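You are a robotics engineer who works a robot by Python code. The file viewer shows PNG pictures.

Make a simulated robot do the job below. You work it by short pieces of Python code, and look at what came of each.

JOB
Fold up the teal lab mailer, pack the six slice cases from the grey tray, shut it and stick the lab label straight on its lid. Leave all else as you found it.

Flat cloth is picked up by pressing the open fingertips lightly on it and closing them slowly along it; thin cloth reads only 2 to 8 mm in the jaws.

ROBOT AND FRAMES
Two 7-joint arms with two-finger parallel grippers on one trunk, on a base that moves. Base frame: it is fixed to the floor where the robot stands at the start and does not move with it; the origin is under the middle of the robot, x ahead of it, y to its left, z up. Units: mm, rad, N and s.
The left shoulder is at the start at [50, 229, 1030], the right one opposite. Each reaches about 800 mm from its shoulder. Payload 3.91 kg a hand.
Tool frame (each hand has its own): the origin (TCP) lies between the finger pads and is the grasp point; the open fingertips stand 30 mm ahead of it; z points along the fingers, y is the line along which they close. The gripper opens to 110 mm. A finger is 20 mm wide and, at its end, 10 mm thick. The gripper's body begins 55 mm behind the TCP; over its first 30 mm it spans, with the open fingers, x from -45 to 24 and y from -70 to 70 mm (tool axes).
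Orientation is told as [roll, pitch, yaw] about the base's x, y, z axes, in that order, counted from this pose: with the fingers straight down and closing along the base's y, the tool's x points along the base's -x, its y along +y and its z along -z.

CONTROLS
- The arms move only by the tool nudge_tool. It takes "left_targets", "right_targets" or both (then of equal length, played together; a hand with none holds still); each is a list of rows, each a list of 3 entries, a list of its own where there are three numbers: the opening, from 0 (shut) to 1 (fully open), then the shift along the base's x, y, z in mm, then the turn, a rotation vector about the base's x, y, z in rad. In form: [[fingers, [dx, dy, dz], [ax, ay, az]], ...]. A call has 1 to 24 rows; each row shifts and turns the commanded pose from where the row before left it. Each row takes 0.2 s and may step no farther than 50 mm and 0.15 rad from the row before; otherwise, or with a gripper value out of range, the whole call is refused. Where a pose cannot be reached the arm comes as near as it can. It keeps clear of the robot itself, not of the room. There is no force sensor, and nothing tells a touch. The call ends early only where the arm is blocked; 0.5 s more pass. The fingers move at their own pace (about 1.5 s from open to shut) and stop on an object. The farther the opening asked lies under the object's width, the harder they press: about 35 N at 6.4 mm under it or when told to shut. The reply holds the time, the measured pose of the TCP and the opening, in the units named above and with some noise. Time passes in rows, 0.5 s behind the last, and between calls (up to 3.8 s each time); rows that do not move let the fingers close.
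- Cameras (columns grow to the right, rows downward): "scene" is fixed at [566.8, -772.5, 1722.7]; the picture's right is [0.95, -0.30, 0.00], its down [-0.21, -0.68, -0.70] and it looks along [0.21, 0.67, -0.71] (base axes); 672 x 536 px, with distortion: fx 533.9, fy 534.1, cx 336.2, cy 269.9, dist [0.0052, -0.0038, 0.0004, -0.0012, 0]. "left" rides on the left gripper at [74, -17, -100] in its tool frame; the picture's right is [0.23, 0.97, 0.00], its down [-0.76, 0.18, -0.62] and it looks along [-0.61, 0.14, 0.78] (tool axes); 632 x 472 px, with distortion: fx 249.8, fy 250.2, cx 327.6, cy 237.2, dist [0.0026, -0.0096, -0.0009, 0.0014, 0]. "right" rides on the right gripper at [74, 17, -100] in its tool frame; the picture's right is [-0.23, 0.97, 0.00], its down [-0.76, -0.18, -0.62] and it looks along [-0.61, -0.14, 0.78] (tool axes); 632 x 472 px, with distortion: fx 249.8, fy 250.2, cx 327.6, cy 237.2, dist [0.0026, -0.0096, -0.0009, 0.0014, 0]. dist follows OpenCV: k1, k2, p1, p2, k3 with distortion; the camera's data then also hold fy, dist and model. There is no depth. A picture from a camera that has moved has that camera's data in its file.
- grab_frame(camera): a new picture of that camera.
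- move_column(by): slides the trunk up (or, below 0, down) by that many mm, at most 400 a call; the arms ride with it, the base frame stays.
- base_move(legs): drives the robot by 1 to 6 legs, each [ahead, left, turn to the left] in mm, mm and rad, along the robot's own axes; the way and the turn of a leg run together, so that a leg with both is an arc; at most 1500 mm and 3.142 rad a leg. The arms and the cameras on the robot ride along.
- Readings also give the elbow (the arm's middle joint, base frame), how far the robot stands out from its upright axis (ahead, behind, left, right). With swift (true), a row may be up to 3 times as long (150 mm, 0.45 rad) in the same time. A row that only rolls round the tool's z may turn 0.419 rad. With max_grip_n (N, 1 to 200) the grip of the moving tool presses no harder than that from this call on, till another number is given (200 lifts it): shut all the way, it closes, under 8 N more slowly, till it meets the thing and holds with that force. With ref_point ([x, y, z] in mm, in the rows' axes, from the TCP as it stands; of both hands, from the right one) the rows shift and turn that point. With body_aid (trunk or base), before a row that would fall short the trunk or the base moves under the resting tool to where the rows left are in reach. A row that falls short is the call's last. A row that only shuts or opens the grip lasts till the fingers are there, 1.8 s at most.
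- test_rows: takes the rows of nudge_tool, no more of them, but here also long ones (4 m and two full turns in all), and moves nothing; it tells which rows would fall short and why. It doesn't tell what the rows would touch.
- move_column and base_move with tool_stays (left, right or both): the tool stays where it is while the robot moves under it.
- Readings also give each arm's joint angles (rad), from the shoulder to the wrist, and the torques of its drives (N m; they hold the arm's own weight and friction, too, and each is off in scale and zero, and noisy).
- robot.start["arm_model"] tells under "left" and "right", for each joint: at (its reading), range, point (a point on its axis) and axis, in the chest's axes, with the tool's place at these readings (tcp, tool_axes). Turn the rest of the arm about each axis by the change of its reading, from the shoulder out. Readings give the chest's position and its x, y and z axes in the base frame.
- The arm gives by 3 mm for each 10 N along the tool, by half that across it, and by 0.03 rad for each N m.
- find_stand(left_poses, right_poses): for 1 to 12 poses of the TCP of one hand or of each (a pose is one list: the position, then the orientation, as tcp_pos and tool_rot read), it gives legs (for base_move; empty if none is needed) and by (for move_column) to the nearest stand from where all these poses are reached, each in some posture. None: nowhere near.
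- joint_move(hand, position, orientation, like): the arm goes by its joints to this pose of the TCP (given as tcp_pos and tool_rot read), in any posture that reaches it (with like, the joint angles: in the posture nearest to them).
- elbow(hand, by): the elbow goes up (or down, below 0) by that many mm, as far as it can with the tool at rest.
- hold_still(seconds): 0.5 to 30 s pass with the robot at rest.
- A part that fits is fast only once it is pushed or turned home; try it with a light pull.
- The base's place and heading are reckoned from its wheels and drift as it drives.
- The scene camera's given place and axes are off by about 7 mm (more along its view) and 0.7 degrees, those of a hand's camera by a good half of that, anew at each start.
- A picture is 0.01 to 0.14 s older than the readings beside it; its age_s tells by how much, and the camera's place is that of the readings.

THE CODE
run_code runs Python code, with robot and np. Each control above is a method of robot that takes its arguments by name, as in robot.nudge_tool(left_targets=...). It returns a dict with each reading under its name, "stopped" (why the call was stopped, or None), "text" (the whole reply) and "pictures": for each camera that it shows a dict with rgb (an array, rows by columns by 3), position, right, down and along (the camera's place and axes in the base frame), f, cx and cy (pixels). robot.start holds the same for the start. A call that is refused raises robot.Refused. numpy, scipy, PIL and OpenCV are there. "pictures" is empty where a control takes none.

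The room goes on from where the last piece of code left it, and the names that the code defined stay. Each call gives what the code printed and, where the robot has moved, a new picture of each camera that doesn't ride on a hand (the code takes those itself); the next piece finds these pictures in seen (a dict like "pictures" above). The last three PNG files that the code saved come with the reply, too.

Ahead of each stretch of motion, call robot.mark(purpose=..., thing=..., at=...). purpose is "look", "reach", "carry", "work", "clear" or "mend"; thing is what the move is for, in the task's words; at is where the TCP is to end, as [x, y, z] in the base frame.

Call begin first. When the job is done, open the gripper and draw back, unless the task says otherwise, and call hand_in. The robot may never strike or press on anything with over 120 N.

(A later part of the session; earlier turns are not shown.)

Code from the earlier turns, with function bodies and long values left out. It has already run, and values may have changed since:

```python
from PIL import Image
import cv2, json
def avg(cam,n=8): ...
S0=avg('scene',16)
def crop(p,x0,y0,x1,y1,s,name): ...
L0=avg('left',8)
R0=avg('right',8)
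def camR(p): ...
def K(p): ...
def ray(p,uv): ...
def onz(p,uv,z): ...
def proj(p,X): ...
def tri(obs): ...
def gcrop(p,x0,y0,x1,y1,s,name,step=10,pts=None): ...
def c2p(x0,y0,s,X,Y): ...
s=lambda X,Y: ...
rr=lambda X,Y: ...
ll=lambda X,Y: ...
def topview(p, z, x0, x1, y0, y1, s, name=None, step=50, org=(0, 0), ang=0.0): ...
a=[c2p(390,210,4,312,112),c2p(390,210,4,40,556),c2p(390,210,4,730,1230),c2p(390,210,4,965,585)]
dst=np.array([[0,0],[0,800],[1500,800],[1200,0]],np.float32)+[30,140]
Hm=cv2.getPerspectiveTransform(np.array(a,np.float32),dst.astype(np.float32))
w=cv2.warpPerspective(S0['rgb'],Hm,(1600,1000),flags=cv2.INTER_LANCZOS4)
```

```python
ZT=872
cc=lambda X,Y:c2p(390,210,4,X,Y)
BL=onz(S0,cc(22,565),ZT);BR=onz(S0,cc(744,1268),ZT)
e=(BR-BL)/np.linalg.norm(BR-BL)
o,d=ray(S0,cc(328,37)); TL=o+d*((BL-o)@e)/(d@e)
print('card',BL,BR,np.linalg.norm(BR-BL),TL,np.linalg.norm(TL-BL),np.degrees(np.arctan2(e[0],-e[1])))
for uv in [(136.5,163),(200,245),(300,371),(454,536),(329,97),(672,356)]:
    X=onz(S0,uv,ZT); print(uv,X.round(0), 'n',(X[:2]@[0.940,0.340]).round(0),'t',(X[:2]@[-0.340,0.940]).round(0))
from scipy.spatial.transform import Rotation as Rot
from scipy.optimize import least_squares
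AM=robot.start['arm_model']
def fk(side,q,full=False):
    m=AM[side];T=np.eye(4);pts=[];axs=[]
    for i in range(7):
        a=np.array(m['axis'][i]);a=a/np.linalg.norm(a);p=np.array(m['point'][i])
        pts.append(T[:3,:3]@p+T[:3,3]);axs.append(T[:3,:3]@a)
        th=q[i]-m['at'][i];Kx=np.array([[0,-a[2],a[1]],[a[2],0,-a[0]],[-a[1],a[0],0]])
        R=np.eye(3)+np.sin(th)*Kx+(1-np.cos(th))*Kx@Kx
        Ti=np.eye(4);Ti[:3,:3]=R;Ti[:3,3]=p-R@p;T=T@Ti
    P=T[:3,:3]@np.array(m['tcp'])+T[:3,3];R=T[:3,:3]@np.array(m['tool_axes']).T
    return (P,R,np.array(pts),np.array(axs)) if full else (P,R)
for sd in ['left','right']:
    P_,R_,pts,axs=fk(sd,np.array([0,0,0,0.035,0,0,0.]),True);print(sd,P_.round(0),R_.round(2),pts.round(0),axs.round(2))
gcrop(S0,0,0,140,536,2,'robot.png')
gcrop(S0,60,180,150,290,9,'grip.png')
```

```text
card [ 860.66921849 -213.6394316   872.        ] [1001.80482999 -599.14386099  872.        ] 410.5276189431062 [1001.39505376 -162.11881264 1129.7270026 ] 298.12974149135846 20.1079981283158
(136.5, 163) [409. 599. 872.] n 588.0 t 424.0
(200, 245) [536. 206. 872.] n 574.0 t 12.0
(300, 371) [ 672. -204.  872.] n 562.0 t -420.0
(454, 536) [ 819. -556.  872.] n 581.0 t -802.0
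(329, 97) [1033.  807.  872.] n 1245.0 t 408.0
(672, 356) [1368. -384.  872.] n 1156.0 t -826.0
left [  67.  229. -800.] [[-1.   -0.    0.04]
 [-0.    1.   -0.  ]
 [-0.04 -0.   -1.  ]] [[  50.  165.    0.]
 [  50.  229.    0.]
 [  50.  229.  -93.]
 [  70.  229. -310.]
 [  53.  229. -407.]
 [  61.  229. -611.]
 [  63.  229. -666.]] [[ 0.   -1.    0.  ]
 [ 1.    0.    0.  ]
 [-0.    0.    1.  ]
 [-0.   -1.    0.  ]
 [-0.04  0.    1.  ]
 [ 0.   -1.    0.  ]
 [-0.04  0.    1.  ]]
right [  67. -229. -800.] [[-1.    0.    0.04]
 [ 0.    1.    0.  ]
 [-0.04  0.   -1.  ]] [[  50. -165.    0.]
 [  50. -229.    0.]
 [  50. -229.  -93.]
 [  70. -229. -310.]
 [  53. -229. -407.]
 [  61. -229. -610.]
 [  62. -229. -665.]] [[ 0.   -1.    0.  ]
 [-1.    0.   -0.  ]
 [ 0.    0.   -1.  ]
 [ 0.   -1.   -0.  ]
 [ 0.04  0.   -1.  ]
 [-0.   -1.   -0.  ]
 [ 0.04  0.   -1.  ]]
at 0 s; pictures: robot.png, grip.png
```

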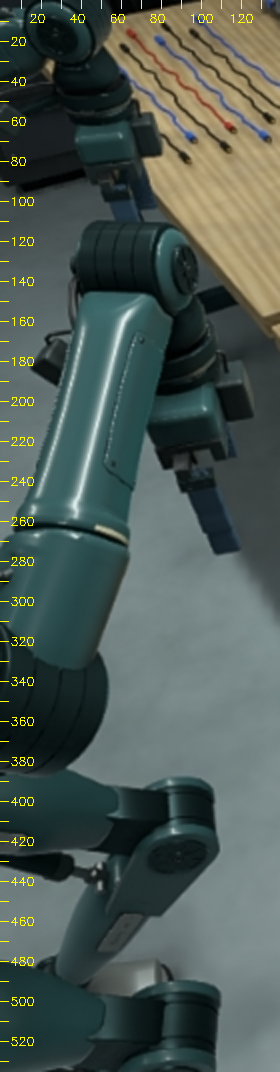

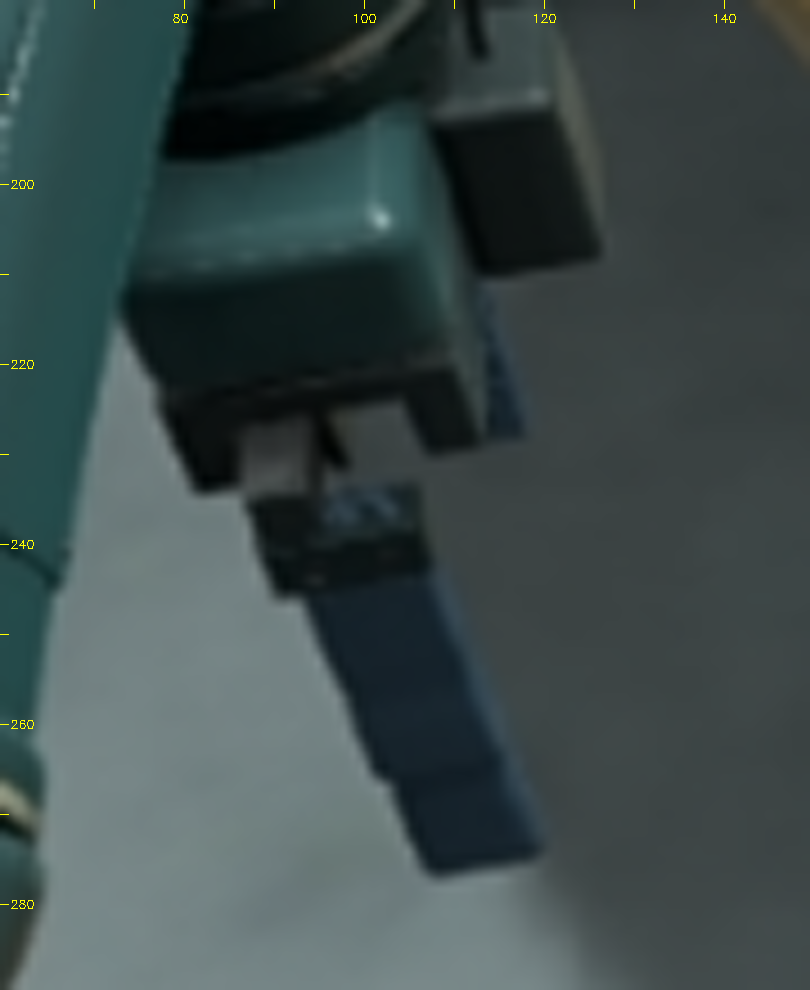

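```python
gcrop(L0,0,260,110,410,7,'l.png')
def nt(X): return np.array([X[0]*0.940+X[1]*0.340,-X[0]*0.340+X[1]*0.940]).round(0)
for nm,p,uv in [('R leg front',R0,(110,137)),('R leg back',R0,(58,198)),('L leg front',R0,(485,45)),('L leg2',R0,(522,22)),('L: R leg front',L0,(85,150)),('wall floor',R0,(0,162)),('wall floor',R0,(165,275))]:
    X=onz(p,uv,0);print(nm,X.round(0),nt(X))
Image.fromarray(np.clip(cv2.resize(R0['f32'],None,fx=2,fy=2)*1.8,0,255).astype(np.uint8)).save('r.png')
```

```text
R leg front [  465. -1128.     0.] [   54. -1219.]
R leg back [  680. -1681.     0.] [   68. -1811.]
L leg front [505. 581.   0.] [672. 375.]
L leg2 [460. 710.   0.] [674. 511.]
L: R leg front [ 975. -707.    0.] [ 676. -996.]
wall floor [  424. -1813.     0.] [ -218. -1848.]
wall floor [ 1382. -1471.     0.] [  799. -1852.]
at 0 s; pictures: l.png, r.png
```

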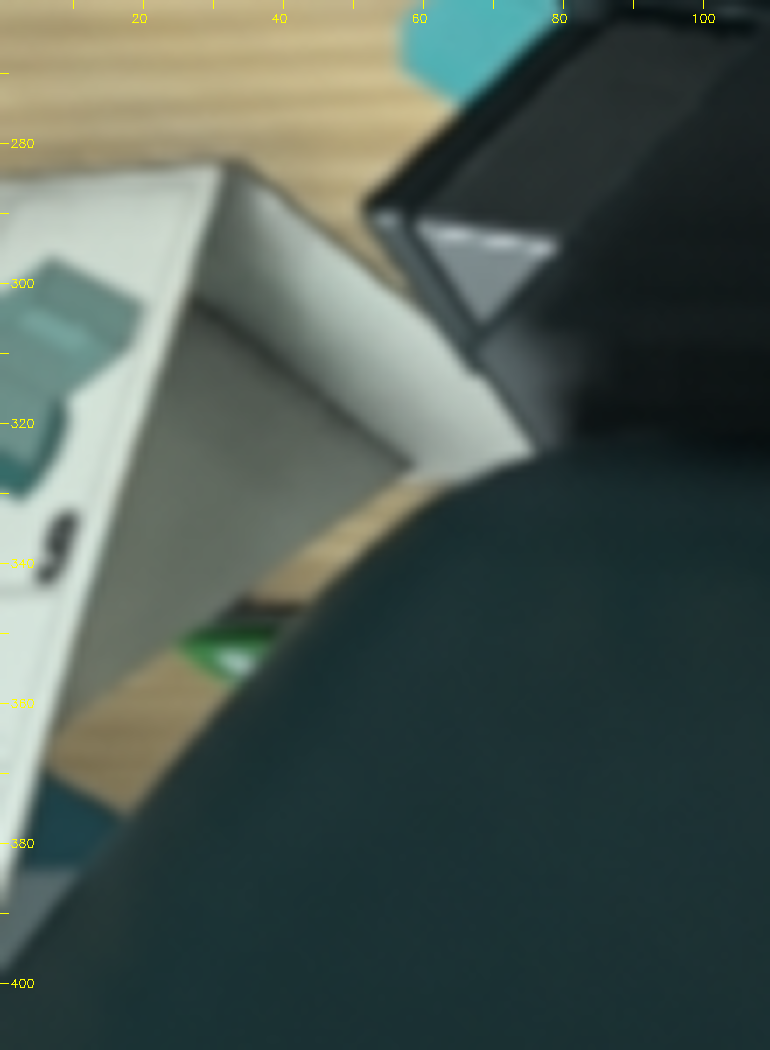

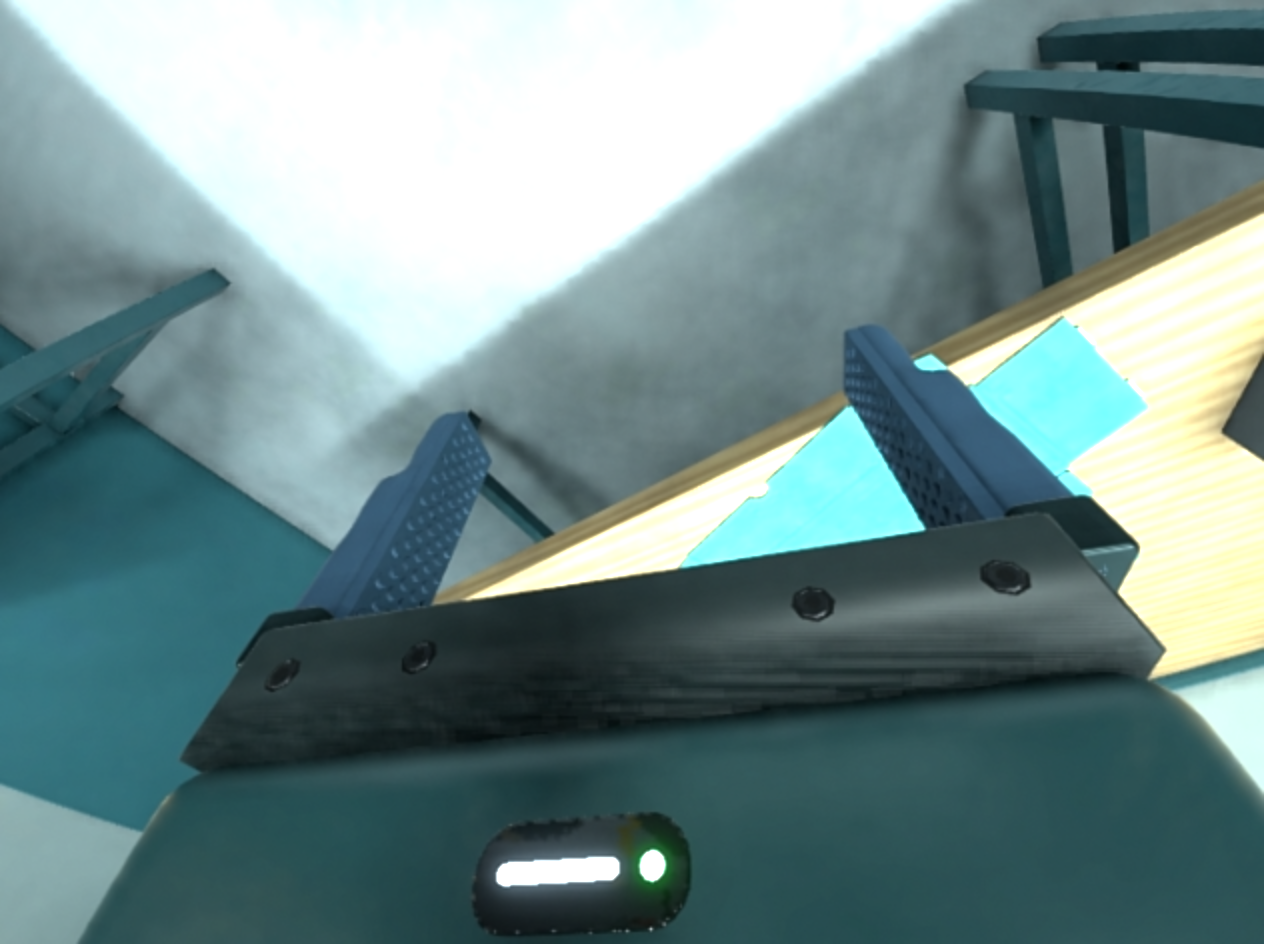

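```python
import time
D2R=np.pi/180
def Rz(a): return Rot.from_rotvec([0,0,a]).as_matrix()
def Rx(a): return Rot.from_rotvec([a,0,0]).as_matrix()
def Ry(a): return Rot.from_rotvec([0,a,0]).as_matrix()
R0T=np.diag([-1.,1,-1])
def rpy2R(r): return Rot.from_euler('xyz',r).as_matrix()@R0T
def R2rpy(R): return Rot.from_matrix(R@R0T.T).as_euler('xyz')
def unit(v): v=np.array(v,float); return v/np.linalg.norm(v)
def tool(z,x=None,y=None):
    z=unit(z)
    if x is not None:
        x=np.array(x,float);x=unit(x-z*(x@z));y=np.cross(z,x)
    else:
        y=np.array(y,float);y=unit(y-z*(y@z));x=np.cross(y,z)
    return np.array([x,y,z]).T
def dirv(az,el): # pointing: azimuth from +u to +v, el = degrees below horizontal
    return np.array([np.cos(el*D2R)*np.cos(az*D2R),np.cos(el*D2R)*np.sin(az*D2R),-np.sin(el*D2R)])
def ik(side,P,R,q0,it=80):
    q=np.array(q0,float);rg=np.array(AM[side]['range']);mid=rg.mean(1);half=(rg[:,1]-rg[:,0])/2
    for k in range(it):
        p,r,pts,axs=fk(side,q,True)
        e=np.r_[(P-p)/300,Rot.from_matrix(R@r.T).as_rotvec()]
        J=np.vstack([np.cross(axs,p-pts).T/300,axs.T])
        Jp=J.T@np.linalg.inv(J@J.T+1e-3*np.eye(6))
        x=(q-mid)/half
        dq=Jp@e+(np.eye(7)-Jp@J)@(-0.3*x**5)*(k<it-10)
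        n=np.abs(dq).max()
        if n>0.3:dq*=0.3/n
        q=np.clip(q+dq,rg[:,0],rg[:,1])
    p,r=fk(side,q)
    return q,np.linalg.norm(P-p),np.linalg.norm(Rot.from_matrix(R@r.T).as_rotvec()),(half-np.abs(q-mid)).min()
QN={'left':[0.5,0.6,0.3,1.4,0,0,0],'right':[0.5,0.6,-0.3,1.4,0,0,0]}
rng=np.random.default_rng(0)
def ikbest(side,P,R,n=6):
    rg=np.array(AM[side]['range']);out=[]
    for i in range(n):
        q0=AM[side]['at'] if i==0 else rng.uniform(rg[:,0],rg[:,1])*0.8
        q,ep,er,m=ik(side,P,R,q0)
        out.append((ep+100*er>3,-m,q,ep,er))
    out.sort(key=lambda a:(a[0],a[1] if not a[0] else a[3]));return out[0]
t0=time.time()
poses={'R drag':('right',[567,-60,2],tool([0,0,-1],x=[-1,-.4,0])),
'R hold':('right',[444,-60,2],tool([0,0,-1],x=[-1,0,0])),
'L front0':('left',[310,40,-15],tool(dirv(0,55),x=[0,1,0])),
'L front1':('left',[370,40,30],tool(dirv(0,90),x=[0,1,0])),
'L front2':('left',[360,40,30],tool(dirv(180,65),x=[0,1,0])),
'R wing':('right',[660,-95,8],tool(dirv(45,25),x=[0,0,1])),
'R lid90':('right',[525,-90,110],tool(dirv(90,10),x=[0,0,1])),
'R lid90b':('right',[525,-90,110],tool(dirv(90,10),x=[-1,0,0])),
}
for zc in [1180,1270]:
  for k,(sd,tip,R) in poses.items():
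    P=np.array(tip,float)+[0,0,872-zc]-30*R[:,2]
    b=ikbest(sd,P,R,4);print(zc,k,'FAIL' if b[0] else 'ok',round(-b[1],2),b[2].round(2),round(b[3]),fk(sd,b[2],True)[2][3].round(0))
print(time.time()-t0)
```

```text
1180 R drag ok 0.33 [ 1.47  0.19 -1.7   1.03 -1.58  1.39 -2.68] 0 [ 356. -268.  -33.]
1180 R hold ok 0.64 [ 1.51  0.41 -1.76  1.68 -1.65  1.36 -1.86] 0 [ 341. -335.  -22.]
1180 L front0 ok 0.16 [ 1.4   0.21 -2.07  2.35  0.59 -1.72  0.7 ] 0 [351. 276. -61.]
1180 L front1 ok 0.57 [ 1.53  0.42 -1.72  1.95  1.48 -1.43 -0.03] 0 [341. 336. -14.]
1180 L front2 FAIL 0.0 [ 1.22  0.34 -1.36  1.61 -1.48  1.8  -3.  ] 0 [ 332.  314. -100.]
1180 R wing ok 1.03 [ 1.03  0.63 -1.35  1.28 -1.42  0.24 -0.59] 0 [ 276. -396. -131.]
1180 R lid90 ok 0.9 [ 0.93  0.74 -1.04  1.32 -0.62  1.1  -1.54] 0 [ 250. -425. -135.]
1180 R lid90b ok 0.58 [ 0.64  0.44 -0.35  1.32  1.92 -1.42  0.28] 0 [ 234. -355. -217.]
1270 R drag ok 0.25 [ 1.3   0.12 -1.71  0.86 -1.67  1.27 -2.75] 0 [ 348. -245.  -85.]
1270 R hold ok 0.73 [ 1.3   0.37 -1.77  1.55 -1.83  1.27 -1.9 ] 0 [ 334. -324.  -83.]
1270 L front0 ok 0.37 [-0.14  0.22 -0.95  2.14 -0.48 -1.51 -0.67] 0 [  18.  280. -305.]
1270 L front1 FAIL 0.0 [-1.15  2.57  0.89  1.97  1.5  -0.88  0.1 ] 158 [300. 385.  98.]
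1270 L front2 FAIL 0.0 [ 0.38 -0.4   0.07  1.55  2.42  2.01  1.46] 145 [ 174.  109. -258.]
1270 R wing ok 0.86 [ 0.79  0.46 -1.1   0.99 -1.09  0.32 -1.22] 0 [ 260. -349. -195.]
1270 R lid90 ok 0.82 [ 0.81  0.61 -1.01  1.09 -0.67  1.18 -1.74] 0 [ 247. -394. -174.]
1270 R lid90b ok 0.24 [ 1.45  0.56 -2.32  1.09 -2.62 -1.14 -0.77] 0 [ 316. -382.  -47.]
2.9393467903137207
at 0 s; pictures: none, as the robot has not moved
```

```python
ST={}
def upd(r):
    for k,v in r.items():
        if k not in('pictures','text'): ST[k]=v
    return r
upd(robot.start)
def leg_to(x,y,h):
    x0,y0,h0=ST['robot x, y, heading'];th=h-h0
    d=Rz(-h0)[:2,:2]@np.array([x-x0,y-y0])
    if abs(th)>1e-3:
        V=np.array([[np.sin(th),-(1-np.cos(th))],[1-np.cos(th),np.sin(th)]])/th;d=np.linalg.solve(V,d)
    return [float(d[0]),float(d[1]),float(th)]
TH=20*D2R
def nt2xy(n,t): return Rz(TH)[:2,:2]@np.array([n,t],float)
xy=nt2xy(185,-105);leg=leg_to(xy[0],xy[1],TH);print(xy,leg)
robot.mark(purpose='reach',thing='teal lab mailer',at=[615,75,1137])
r=upd(robot.base_move(legs=[leg]));print(r['text'])
r=upd(robot.move_column(by=200,tool_stays='both'));print(r['text'])
L1=avg('left',4);R1=avg('right',4)
def big(p,name,s=2,flip=False):
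    im=cv2.resize(p['rgb'],None,fx=s,fy=s,interpolation=cv2.INTER_CUBIC)
    Image.fromarray(im[::-1,::-1] if flip else im).save(name)
big(L1,'l.png');big(R1,'r.png')
```

```text
[209.75524989 -35.39399867] [201.314658151916, -67.24628516731786, 0.3450658503988659]
t: 1.9
left_tcp_pos: [392.8, 474.8, 1155.3]
left_tool_rot: [0.001, 0.0, 0.348]
left_opening: 109.8
left_joint angles: [-0.01, 2.246, 0.431, 1.527, 2.278, -1.922, 0.243]
left_joint torques: [7.37, 9.32, 3.06, -2.88, 0.03, -0.08, -0.02]
left_elbow: [115.1, 428.6, 1231.9]
right_tcp_pos: [610.5, 78.0, 1137.6]
right_tool_rot: [0.0, 0.001, 0.346]
right_opening: 110.1
right_joint angles: [2.114, 0.23, -1.351, 1.3, -1.108, 2.011, -1.906]
right_joint torques: [11.12, 1.97, 5.24, -1.61, -0.14, 0.1, -0.04]
right_elbow: [597.2, -190.4, 1191.2]
trunk travel left (down, up): [-250.0, 253.0]
robot x, y, heading: [207.6, -30.5, 0.342]
stands out: [460.0, 295.0, 534.0, 348.0]
chest position: [210.8, -31.6, 1029.8]
chest axes: [[0.9405, 0.3398, -0.0003], [-0.3398, 0.9405, 0.0], [0.0003, 0.0001, 1.0]]
t: 5.2
left_tcp_pos: [391.8, 473.1, 1154.9]
left_tool_rot: [0.001, 0.0, 0.348]
left_opening: 109.8
left_joint angles: [0.059, 1.869, 0.134, 1.991, 1.923, -1.621, 0.44]
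left_joint torques: [7.12, 11.4, 4.02, -2.07, 0.09, -0.16, -0.05]
left_elbow: [94.1, 480.1, 1320.5]
right_tcp_pos: [610.4, 77.2, 1136.7]
right_tool_rot: [0.0, 0.001, 0.346]
right_opening: 110.1
right_joint angles: [1.796, 0.37, -1.524, 1.731, -1.342, 1.663, -1.765]
right_joint torques: [11.36, 0.66, 6.35, -0.98, -0.01, 0.13, -0.03]
right_elbow: [638.0, -220.3, 1298.4]
trunk travel left (down, up): [-450.0, 53.0]
robot x, y, heading: [214.4, -32.1, 0.35]
stands out: [460.0, 295.0, 593.0, 377.0]
chest position: [209.5, -32.9, 1228.0]
chest axes: [[0.9404, 0.3401, 0.0], [-0.3401, 0.9404, 0.0], [0.0, 0.0, 1.0]]
at 5 s; pictures: scene, l.png, r.png
```

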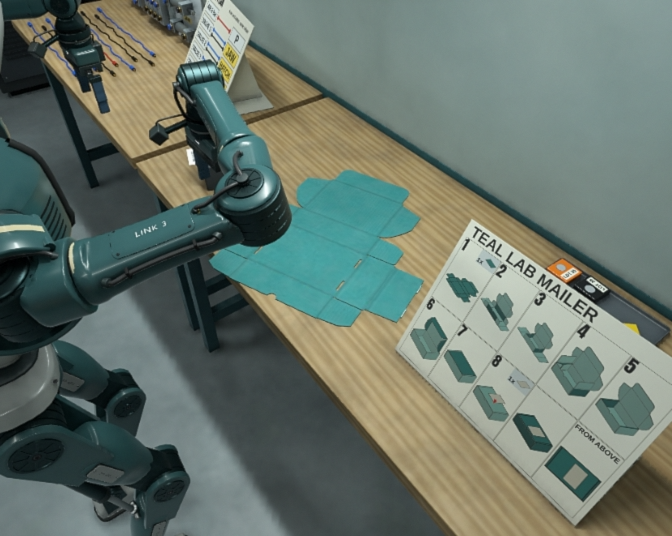

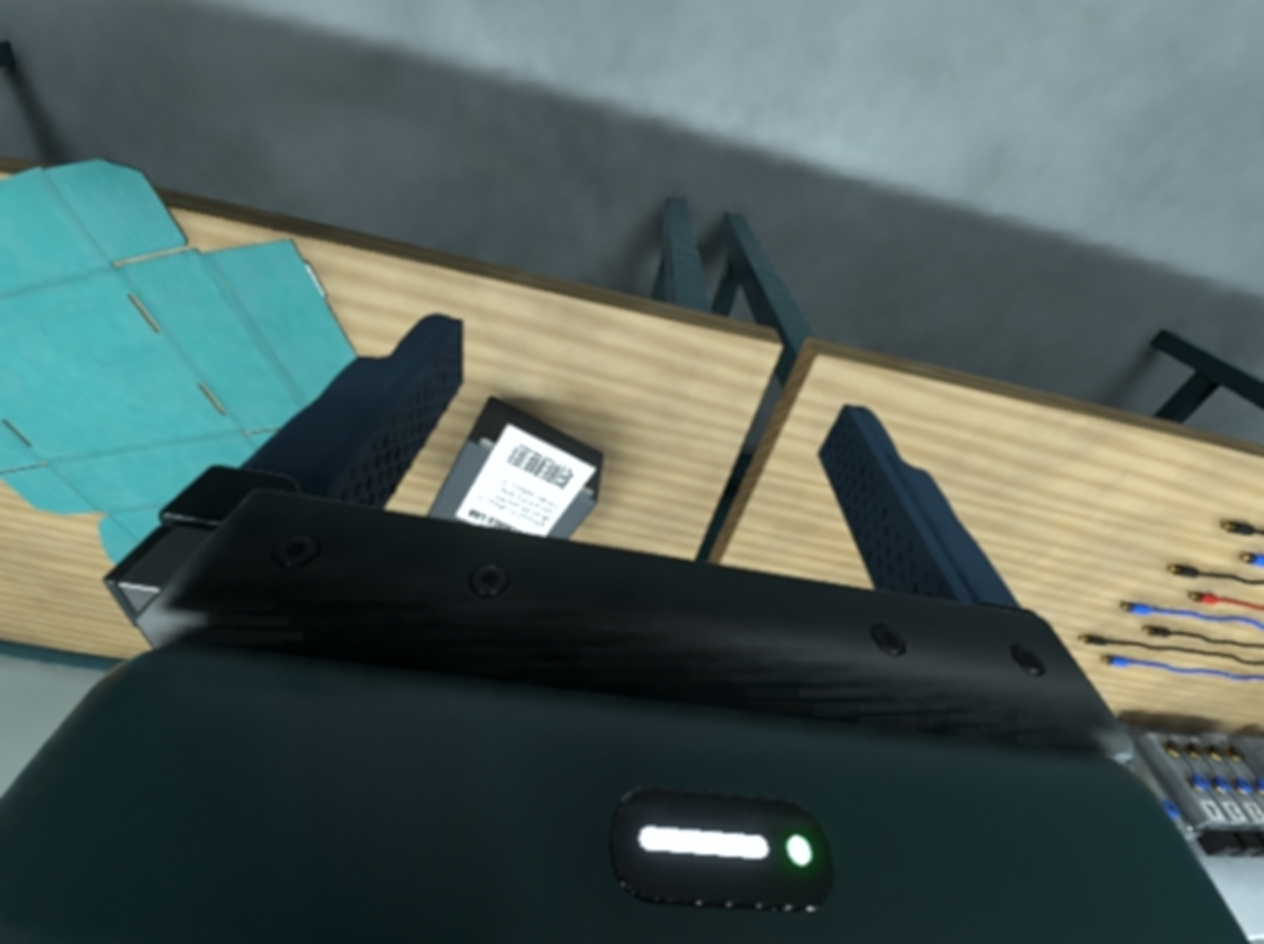

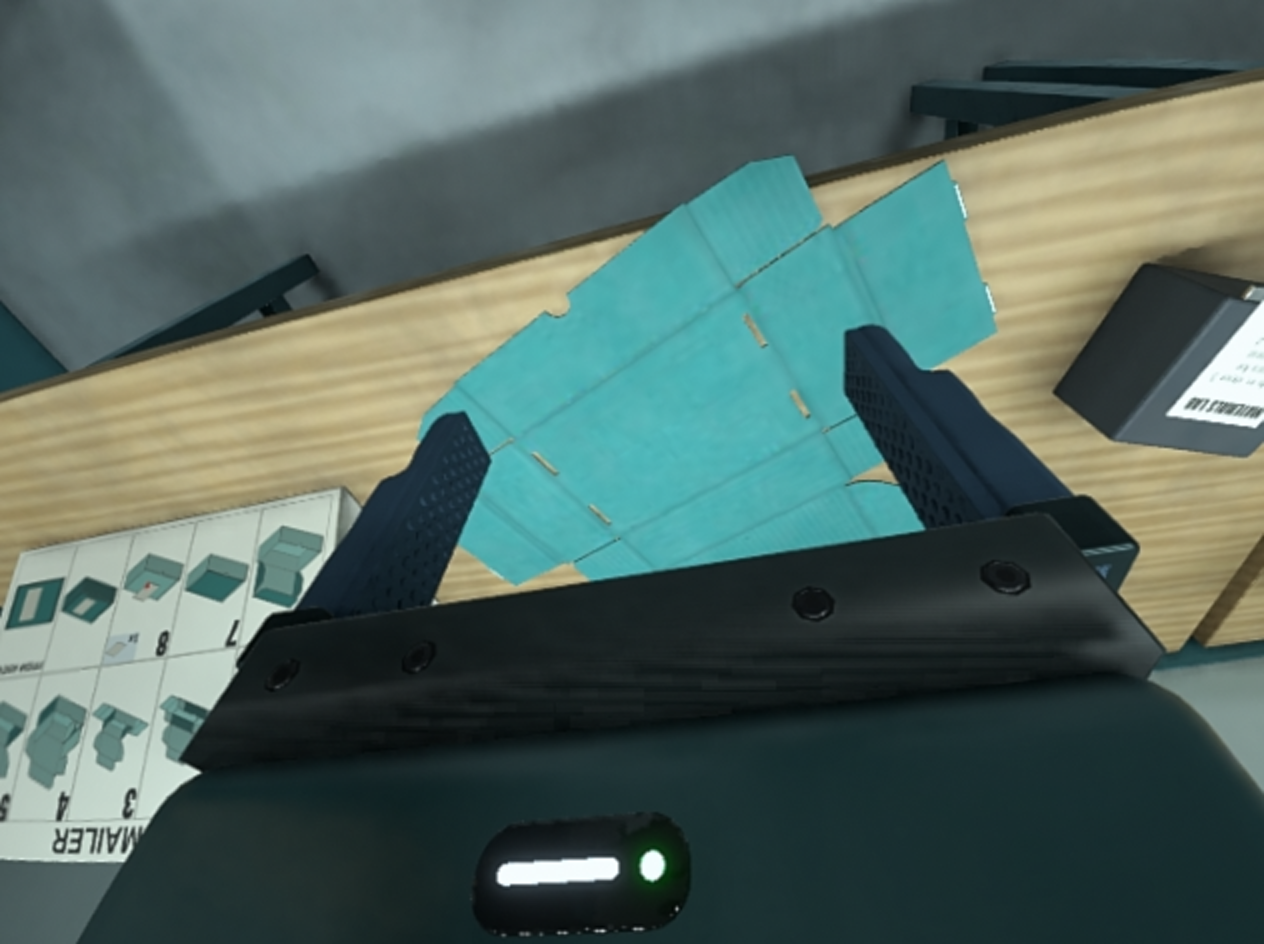

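```python
def avg(cam,n=6):
    ps=[robot.grab_frame(camera=cam) for i in range(n)]
    pp=[p['pictures'][cam] for p in ps]
    q=dict(pp[-1]);q['f32']=np.mean([p['rgb'].astype(np.float32) for p in pp],0);q['rgb']=np.clip(q['f32']+.5,0,255).astype(np.uint8)
    for k in ['position','right','down','along']: q[k]=np.mean([p[k] for p in pp],0)
    q['cam']=cam;q['sd']=np.std([p['position'] for p in pp],0)
    return q
r=robot.grab_frame(camera='right');print({k:v for k,v in r.items() if k!='pictures'})
R1=avg('right',8);L1=avg('left',8);print(R1['sd'],L1['sd'],R1['position'])
gcrop(R1,200,60,520,310,4,'r.png')
gcrop(L1,0,60,320,300,4,'l.png')
```

```text
{'stopped': None, 'text': 'taken', 'taken': ''}
[1.13686838e-13 0.00000000e+00 0.00000000e+00] [5.68434189e-14 5.68434189e-14 0.00000000e+00] [ 537.7   67.8 1235.7]
at 5 s; pictures: r.png, l.png
```

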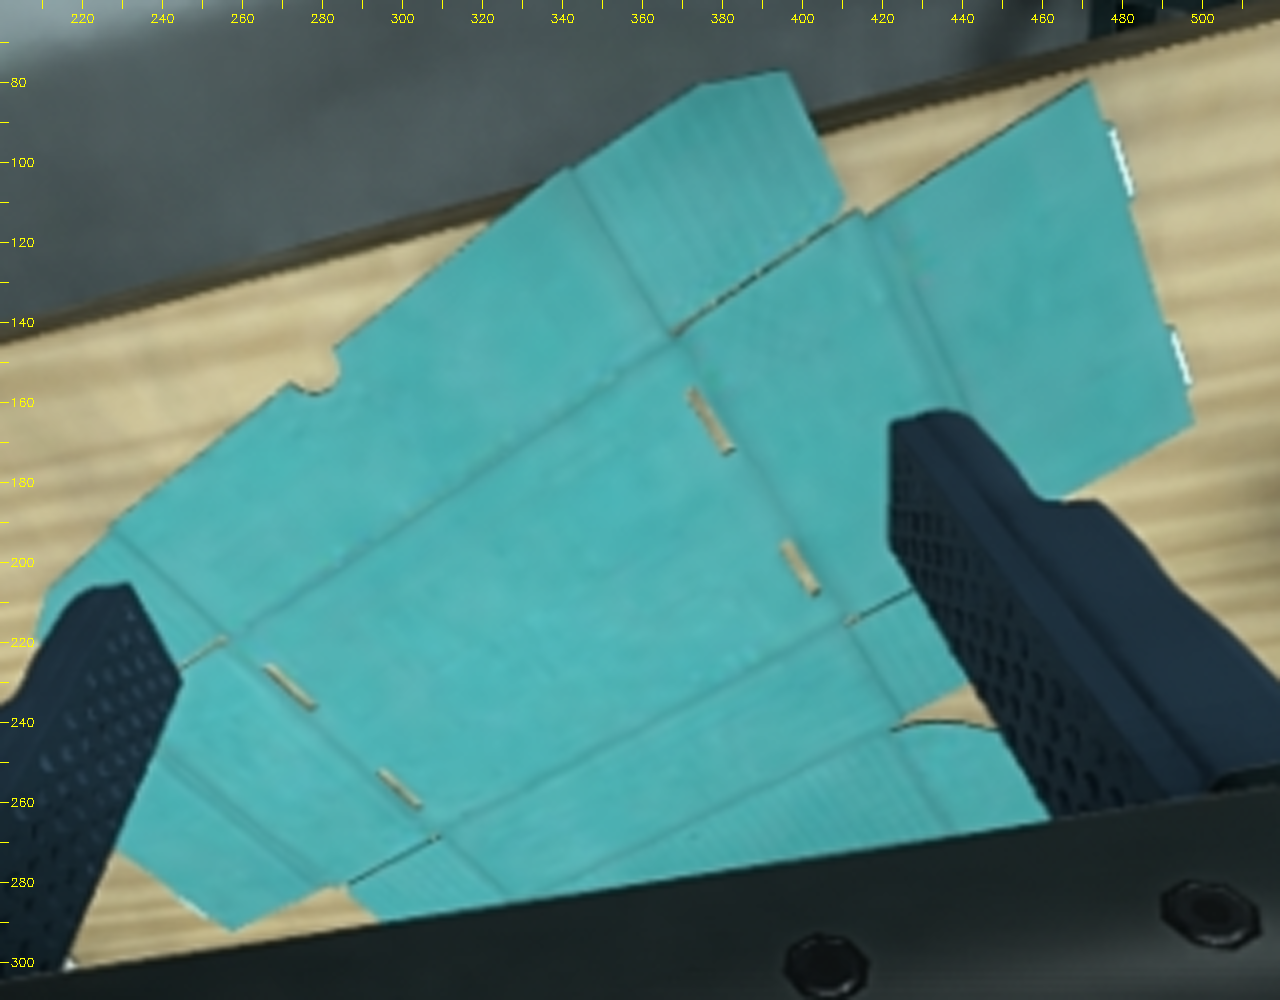

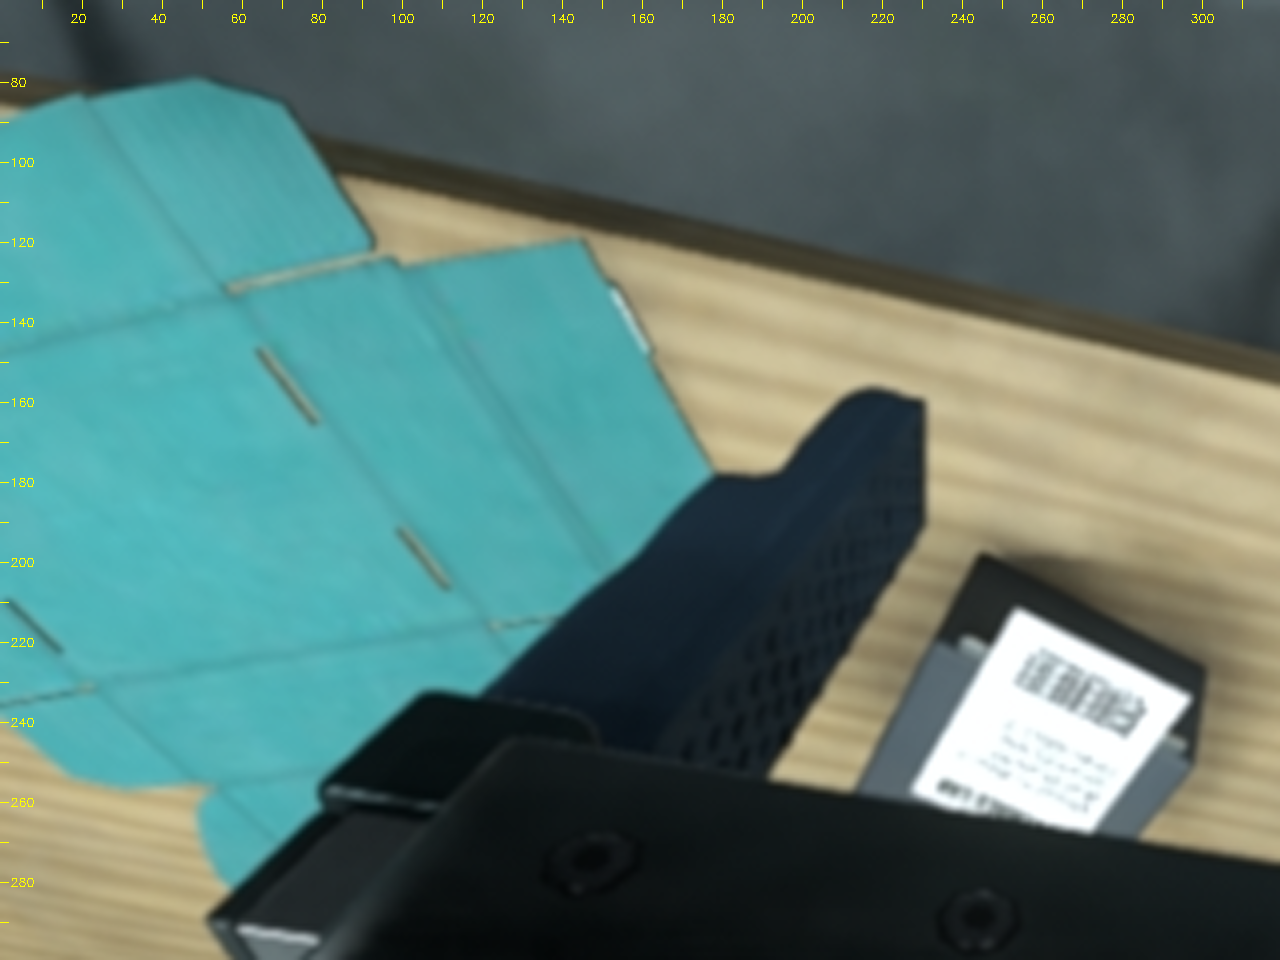

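```python
r1=lambda X,Y:c2p(200,60,4,X,Y); l1=lambda X,Y:c2p(0,60,4,X,Y)
OBS={
'slotLF':{'S0':s(392,600),'R1':r1(710,421),'L1':l1(288,386)},
'slotLB':{'S0':s(491,504),'R1':r1(800,567),'L1':l1(424,558)},
'slotRF':{'S0':s(801,779),'R1':r1(290,687)},
'slotRB':{'S0':s(889,668),'R1':r1(399,789),'L1':l1(34,627)},
'inLF':{'S0':s(101,525),'R0':rr(806,114),'R1':r1(1088,81),'L1':l1(584,239)},
'inLB':{'S0':s(278,371),'R0':rr(976,295),'L0':ll(947,381),'R1':r1(1195,423)},
'inRB':{'S0':s(1220,754),'R1':r1(232,931)},
'earFL':{'S0':s(144,654),'R0':rr(542,187),'R1':r1(786,71),'L1':l1(285,103)},
'notchR':{'S0':s(478,846),'R0':rr(178,475),'R1':r1(290,382)},
'notchL':{'S0':s(438,823),'R0':rr(210,445),'R1':r1(333,349)},
'cFL':{'S0':s(334,642),'R1':r1(674,335),'L1':l1(226,290)},
'cBL':{'S0':s(521,456),'R1':r1(845,624),'L1':l1(490,627)},
'cBR':{'S0':s(937,623),'R1':r1(441,836),'L1':l1(96,687)},
'cFR':{'S0':s(771,836),'R1':r1(227,639)},
}
OBS3={'lab1':{'S0':s(31,95),'L0':ll(1329,409),'L1':l1(1191,699)},
'lab2':{'S0':s(47,175),'L0':ll(1161,381),'L1':l1(1017,607)},
'blkF':{'S0':s(137,301),'L0':ll(1113,326),'L1':l1(983,553),'R1':(1146/2-.25,264/2-.25)},
'blkB':{'S0':s(339,271),'R1':(1055/2-.25,393/2-.25)},
'lab3':{'S0':s(267,144),'R1':(1166/2-.25,415/2-.25)},
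'cardBL':{'S0':cc(22,560),'L0':c2p(0,260,7,225,162),'R1':(342/2-.25,487/2-.25)},
}
VIEWS={'S0':S0,'R0':R0,'L0':L0,'R1':R1,'L1':L1}
for k,p in VIEWS.items(): p['cam']={'S':'scene','R':'right','L':'left'}[k[0]]
CAL={c:np.zeros(6) for c in ['scene','left','right']}
def corr(p,c=None,extra=None):
    c=CAL[p['cam']] if c is None else c
    R=camR(p);pos=np.array(p['position'],float)+R@c[:3];R=R@Rot.from_rotvec(c[3:]).as_matrix()
    if extra is not None:
        pos=pos+extra[:3];R=Rot.from_rotvec(extra[3:]).as_matrix()@R
    q=dict(p);q['position']=pos;q['right'],q['down'],q['along']=R.T;return q
def bundle():
    names=list(OBS);n3=list(OBS3);vs=[k for k in VIEWS if k!='S0']
    X0=np.array([onz(S0,OBS[k]['S0'],872)[:2] for k in names]);Y0=np.array([tri([(VIEWS[v],uv) for v,uv in OBS3[k].items()])[0] for k in n3])
    x0=np.r_[np.zeros(18),np.zeros(6*len(vs)),872,X0.ravel(),Y0.ravel()]
    def un(x):
        cal=dict(zip(['scene','left','right'],x[:18].reshape(3,6)*[1,1,1,.001,.001,.001]));i=18
        ex=dict(zip(vs,x[i:i+6*len(vs)].reshape(-1,6)*[1,1,1,.001,.001,.001]));i+=6*len(vs)
        z=x[i];X=x[i+1:i+1+2*len(names)].reshape(-1,2);Y=x[i+1+2*len(names):].reshape(-1,3)
        return cal,ex,z,X,Y
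    def res(x):
        cal,ex,z,X,Y=un(x);V={k:corr(p,cal[p['cam']],ex.get(k)) for k,p in VIEWS.items()};o=[]
        for k,xy in zip(names,X):
            for v,uv in OBS[k].items(): o+=list((proj(V[v],[*xy,z])[0]-uv)/0.45)
        for k,Yk in zip(n3,Y):
            for v,uv in OBS3[k].items(): o+=list((proj(V[v],Yk)[0]-uv)/0.7)
        o+=list(cal['scene']/[4,4,7,.008,.008,.008])+list(cal['left']/[2.5,2.5,3.5,.005,.005,.005])+list(cal['right']/[2.5,2.5,3.5,.005,.005,.005])
        for v in vs: o+=list(ex[v]/([3,3,.7,.001,.001,.004] if v[1]=='0' else [.8,.8,.7,.001,.001,.0015]))
        return np.array(o)
    so=least_squares(res,x0,loss='soft_l1',f_scale=2);cal,ex,z,X,Y=un(so.x)
    cov=np.linalg.inv(so.jac.T@so.jac);i=18+6*len(vs)
    print('rms',np.sqrt(np.mean(so.fun**2)),'z',z,'+-',np.sqrt(cov[i,i]))
    for c in cal: print(c,cal[c].round(4))
    for v in ex: print(v,ex[v].round(4))
    return cal,ex,z,dict(zip(names,X)),dict(zip(n3,Y))
np.set_printoptions(suppress=True,linewidth=160)
cal,ex,z,XB,YB=bundle()
print({k:v.round(1) for k,v in XB.items()});print({k:v.round(1) for k,v in YB.items()})
```

```text
rms 0.45550972239373727 z 858.1389171328173 +- 3.246897846338487
scene [ 1.4258 -0.5595 -3.4951  0.0021  0.013  -0.0075]
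left [-0.4079  0.3112  2.425  -0.0016 -0.0005  0.0006]
right [ 1.2152 -0.5938 -1.6227  0.0038 -0.002  -0.0011]
R0 [ 1.588  -2.1691 -0.138  -0.0002  0.      0.0005]
L0 [ 2.1807 -0.3846  0.0369  0.     -0.0001  0.0003]
R1 [-0.2675  0.2102  0.1587  0.0001  0.0002 -0.0001]
L1 [-0.0401 -0.0047 -0.0936 -0.      0.0001 -0.0001]
{'slotLF': array([681.3, 162.8]), 'slotLB': array([741.4, 217.3]), 'slotRF': array([832.3,  -3.8]), 'slotRB': array([892.9,  51.2]), 'inLF': array([555.8, 257. ]), 'inLB': array([659.9, 351.7]), 'inRB': array([1018.1,  -42.4]), 'earFL': array([564.4, 159.7]), 'notchR': array([685.2,  -1.2]), 'notchL': array([670.5,  15.8]), 'cFL': array([650.1, 141.3]), 'cBL': array([766.8, 246.9]), 'cBR': array([923.9,  74.7]), 'cFR': array([808.7, -32.2])}
{'lab1': array([566.7, 528.2, 932.3]), 'lab2': array([565.8, 451.2, 931.6]), 'blkF': array([598.5, 431.1, 860.3]), 'blkB': array([707.2, 433.6, 854.8]), 'lab3': array([680.5, 452.9, 929.5]), 'cardBL': array([ 884.4, -203.8,  859.4])}
at 5 s; pictures: none, as the robot has not moved
```

```python
CAL.update(cal)
C0=np.mean([XB[k] for k in['slotLF','slotLB','slotRF','slotRB']],0)
dv=(XB['slotLF']+XB['slotLB']-XB['slotRF']-XB['slotRB'])/2
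A0=np.arctan2(-dv[0],dv[1]);print(C0,A0/D2R,np.linalg.norm(dv))
for k,v in XB.items(): print(k,(Rz(-A0)[:2,:2]@(v-C0)).round(1))
topview(corr(S0),858,-170,370,-290,290,2.2,'top.png',20,org=C0,ang=A0)
topview(corr(R1),858,-170,230,-290,290,2.4,'top2.png',20,org=C0,ang=A0)
W=lambda X:Rz(-TH)@np.array([X[0],X[1],X[2] if len(X)>2 else 0.])
for uv in [r1(0,343),r1(400,230),r1(900,113),r1(1270,15)]: print('edge R',W(onz(corr(R1),uv,856.5)).round(1))
for uv in [l1(350,173),l1(800,273),l1(1270,381)]: print('edge L',W(onz(corr(L1),uv,856.5)).round(1))
print({k:W(v).round(0) for k,v in YB.items()},W(C0))
```

```text
[786.97769184 106.85197075] 42.26465604355382 224.8121796409307
slotLF [-40.6 112.5]
slotLB [ 40.6 112.3]
slotRF [ -40.9 -112.4]
slotRB [  40.9 -112.4]
inLF [-70.1 266.6]
inLB [ 70.7 266.7]
inRB [  70.7 -265.9]
earFL [-129.2  188.8]
notchR [-148.   -11.5]
notchL [-147.4   10.9]
cFL [-78.1 117.6]
cBL [ 79.3 117.2]
cBR [  79.7 -115.9]
cFR [ -77.5 -117.5]
edge R [ 604.7 -337.   856.5]
edge R [ 602.  -178.3  856.5]
edge R [606.   -7.7 856.5]
edge R [604.6 105.4 856.5]
edge L [605.1 -28.6 856.5]
edge L [605.4 128.8 856.5]
edge L [606.2 310.6 856.5]
{'lab1': array([713., 303., 932.]), 'lab2': array([686., 231., 932.]), 'blkF': array([710., 200., 860.]), 'blkB': array([813., 166., 855.]), 'lab3': array([794., 193., 929.]), 'cardBL': array([ 761., -494.,  859.])} [ 776.06265609 -168.75421452    0.        ]
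at 5 s; pictures: top.png, top2.png
```

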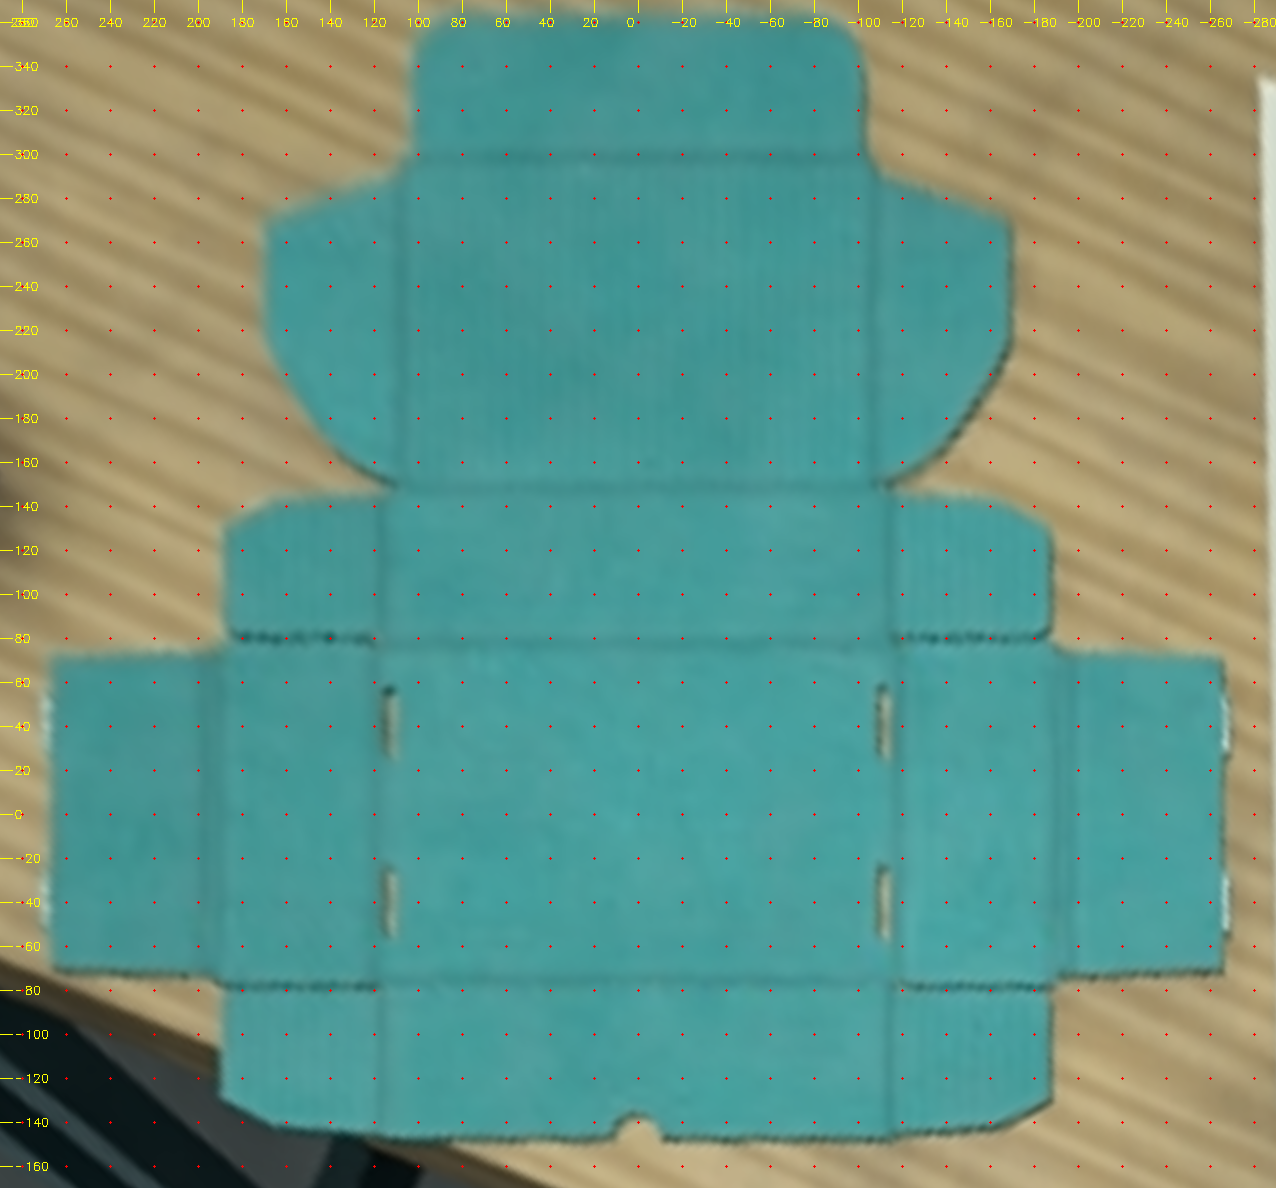

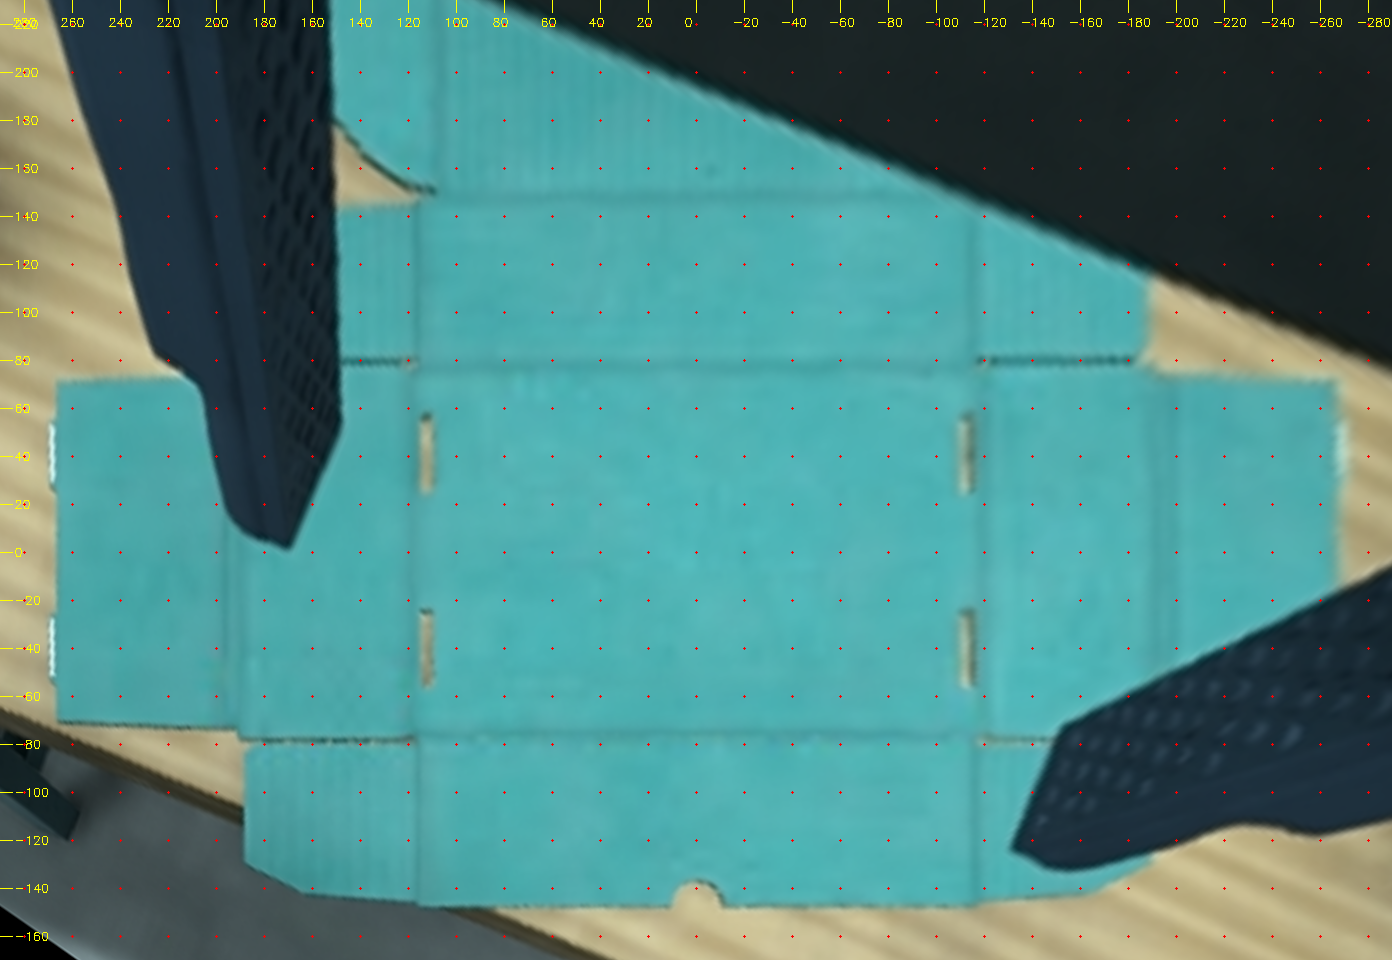

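```python
# finger profile in tool frame from right camera
pt=dict(R1);pt['position']=np.array([74.,17,-100]);pt['right']=np.array([-.2269,.9739,0]);pt['down']=np.array([-.7604,-.1769,-.6249]);pt['along']=np.array([-.6085,-.142,.7807]);pt=corr(pt)
def onx(p,uv,x):
    o,d=ray(p,uv);return o+d*(x-o[0])/d[0]
for nm,uv,x in [('tip in near',r1(890,425),10),('tip in far',r1(890,545),-10),('tip out',r1(955,410),10),('a',r1(1035,497),10),('b',r1(1102,503),11),('c',r1(1180,595),12),('d',r1(1278,680),12),('other tip in near',r1(130,583),10),('other far',r1(181,683),-10),('carriage',(1088/2,496/2),15),('body c1',(1046/2,514/2),24),('body c2',(268/2,630/2),24),('green',(1145/2,678/2),28),('green2',(185/2,778/2),28)]:
    print(nm,onx(pt,uv,x).round(1))

# ---------- mailer model (u,v,z; z=0 is table top) ----------
TK=1.6
ANG={k:0. for k in ['F','B','lid','tuck','wL','wR','eFL','eFR','eBL','eBR','sL','sR','tL','tR','iL','iR']}
def hinge(p,ax,a):
    T=np.eye(4);R=Rot.from_rotvec(np.array(ax,float)*a*D2R).as_matrix();p=np.array([p[0],p[1],TK/2]);T[:3,:3]=R;T[:3,3]=p-R@p;return T
def panels(A):
    P={};I=np.eye(4)
    P['floor']=(I,[(-76,-118.5),(76,-118.5),(76,118.5),(-76,118.5)])
    TF=hinge((-76,0),(0,1,0),A['F']);P['F']=(TF,[(-76,-116),(-76,116),(-147.5,116),(-147.5,-116)])
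    TB=hinge((76,0),(0,-1,0),A['B']);P['B']=(TB,[(76,-116),(76,116),(149,116),(149,-116)])
    TL=TB@hinge((149,0),(0,-1,0),A['lid']);P['lid']=(TL,[(149,-108),(149,108),(298,108),(298,-108)])
    P['tuck']=(TL@hinge((298,0),(0,-1,0),A['tuck']),[(298,-103),(298,103),(345,103),(357,97),(362,85),(362,-85),(357,-97),(345,-103)])
    for S,g in [('L',1),('R',-1)]:
        m=lambda L:[(a,g*b) for a,b in L]
        P['w'+S]=(TL@hinge((0,g*108),(g,0,0),A['w'+S]),m([(150,108),(155,122),(168,140),(195,160),(215,170),(270,170),(289,108)]))
        P['eF'+S]=(TF@hinge((0,g*116),(g,0,0),A['eF'+S]),m([(-80,116),(-80,188.5),(-129,188.5),(-142,164),(-145.5,116)]))
        P['eB'+S]=(TB@hinge((0,g*116),(g,0,0),A['eB'+S]),m([(81,116),(81,188.5),(130,188.5),(143,164),(146,116)]))
        T1=hinge((0,g*118.5),(g,0,0),A['s'+S]);P['s'+S]=(T1,m([(-77,118.5),(77,118.5),(77,190),(-77,190)]))
        T2=T1@hinge((0,g*190),(g,0,0),A['t'+S]);P['t'+S]=(T2,m([(-74,190),(74,190),(74,196.5),(-74,196.5)]))
        P['i'+S]=(T2@hinge((0,g*196.5),(g,0,0),A['i'+S]),m([(-73,196.5),(73,196.5),(70.7,266.3),(-70.7,266.3)]))
    return P
def ppt(A,name,u,v,w=0):
    T=panels(A)[name][0];return (T@np.array([u,v,TK/2+w,1]))[:3]
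BOX={'p':np.array([C0[0],C0[1],856.5]),'R':Rz(A0)}
def B2(X,box=None): box=box or BOX; return box['p']+np.asarray(X,float)@box['R'].T
def toB(X,box=None): box=box or BOX; return (np.asarray(X,float)-box['p'])@box['R']
def overlay(p,name,A=None,box=None,s=2,reg=None,flip=False,only=None,extra=None):
    A=A or ANG;pc=corr(p);x0,y0,x1,y1=reg or (0,0,p['rgb'].shape[1],p['rgb'].shape[0])
    im=cv2.resize(p['rgb'][y0:y1,x0:x1],None,fx=s,fy=s,interpolation=cv2.INTER_CUBIC).copy()
    polys=[]
    for k,(T,poly) in panels(A).items():
        if only is not None and k not in only: continue
        X=np.array([(T@np.array([a,b,TK/2,1]))[:3] for a,b in poly]);polys.append(B2(X,box))
    for X in polys+(extra or []):
        for a,b in zip(X,np.roll(X,-1,0)):
            n=max(2,int(np.linalg.norm(a-b)/4));Q=a+(b-a)*np.linspace(0,1,n)[:,None]
            Q=Q[(Q-pc['position'])@pc['along']>15]
            if len(Q)==0: continue
            for u_,v_ in proj(pc,Q):
                if abs(u_)<3000 and abs(v_)<3000: cv2.circle(im,(int((u_-x0+.5)*s),int((v_-y0+.5)*s)),1,(255,0,0),-1)
    if flip: im=im[::-1,::-1]
    if name: Image.fromarray(im).save(name)
    return im
overlay(R1,'r.png');
```

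```text
tip in near [10.  56.3 31.2]
tip in far [-10.   56.7  32.7]
tip out [10.  65.  31.6]
a [10.  65.3  5.4]
b [11.  70.  -0.2]
c [ 12.   68.2 -20.1]
d [ 12.   69.3 -33.8]
other tip in near [ 10.  -57.8  32.3]
other far [-10.  -58.6  32.8]
carriage [ 15.   68.4 -46.3]
body c1 [ 24.   55.1 -56.3]
body c2 [ 24.  -55.  -55.9]
green [ 28.   49.3 -79. ]
green2 [ 28.  -46.6 -79.1]
at 5 s; pictures: r.png
```

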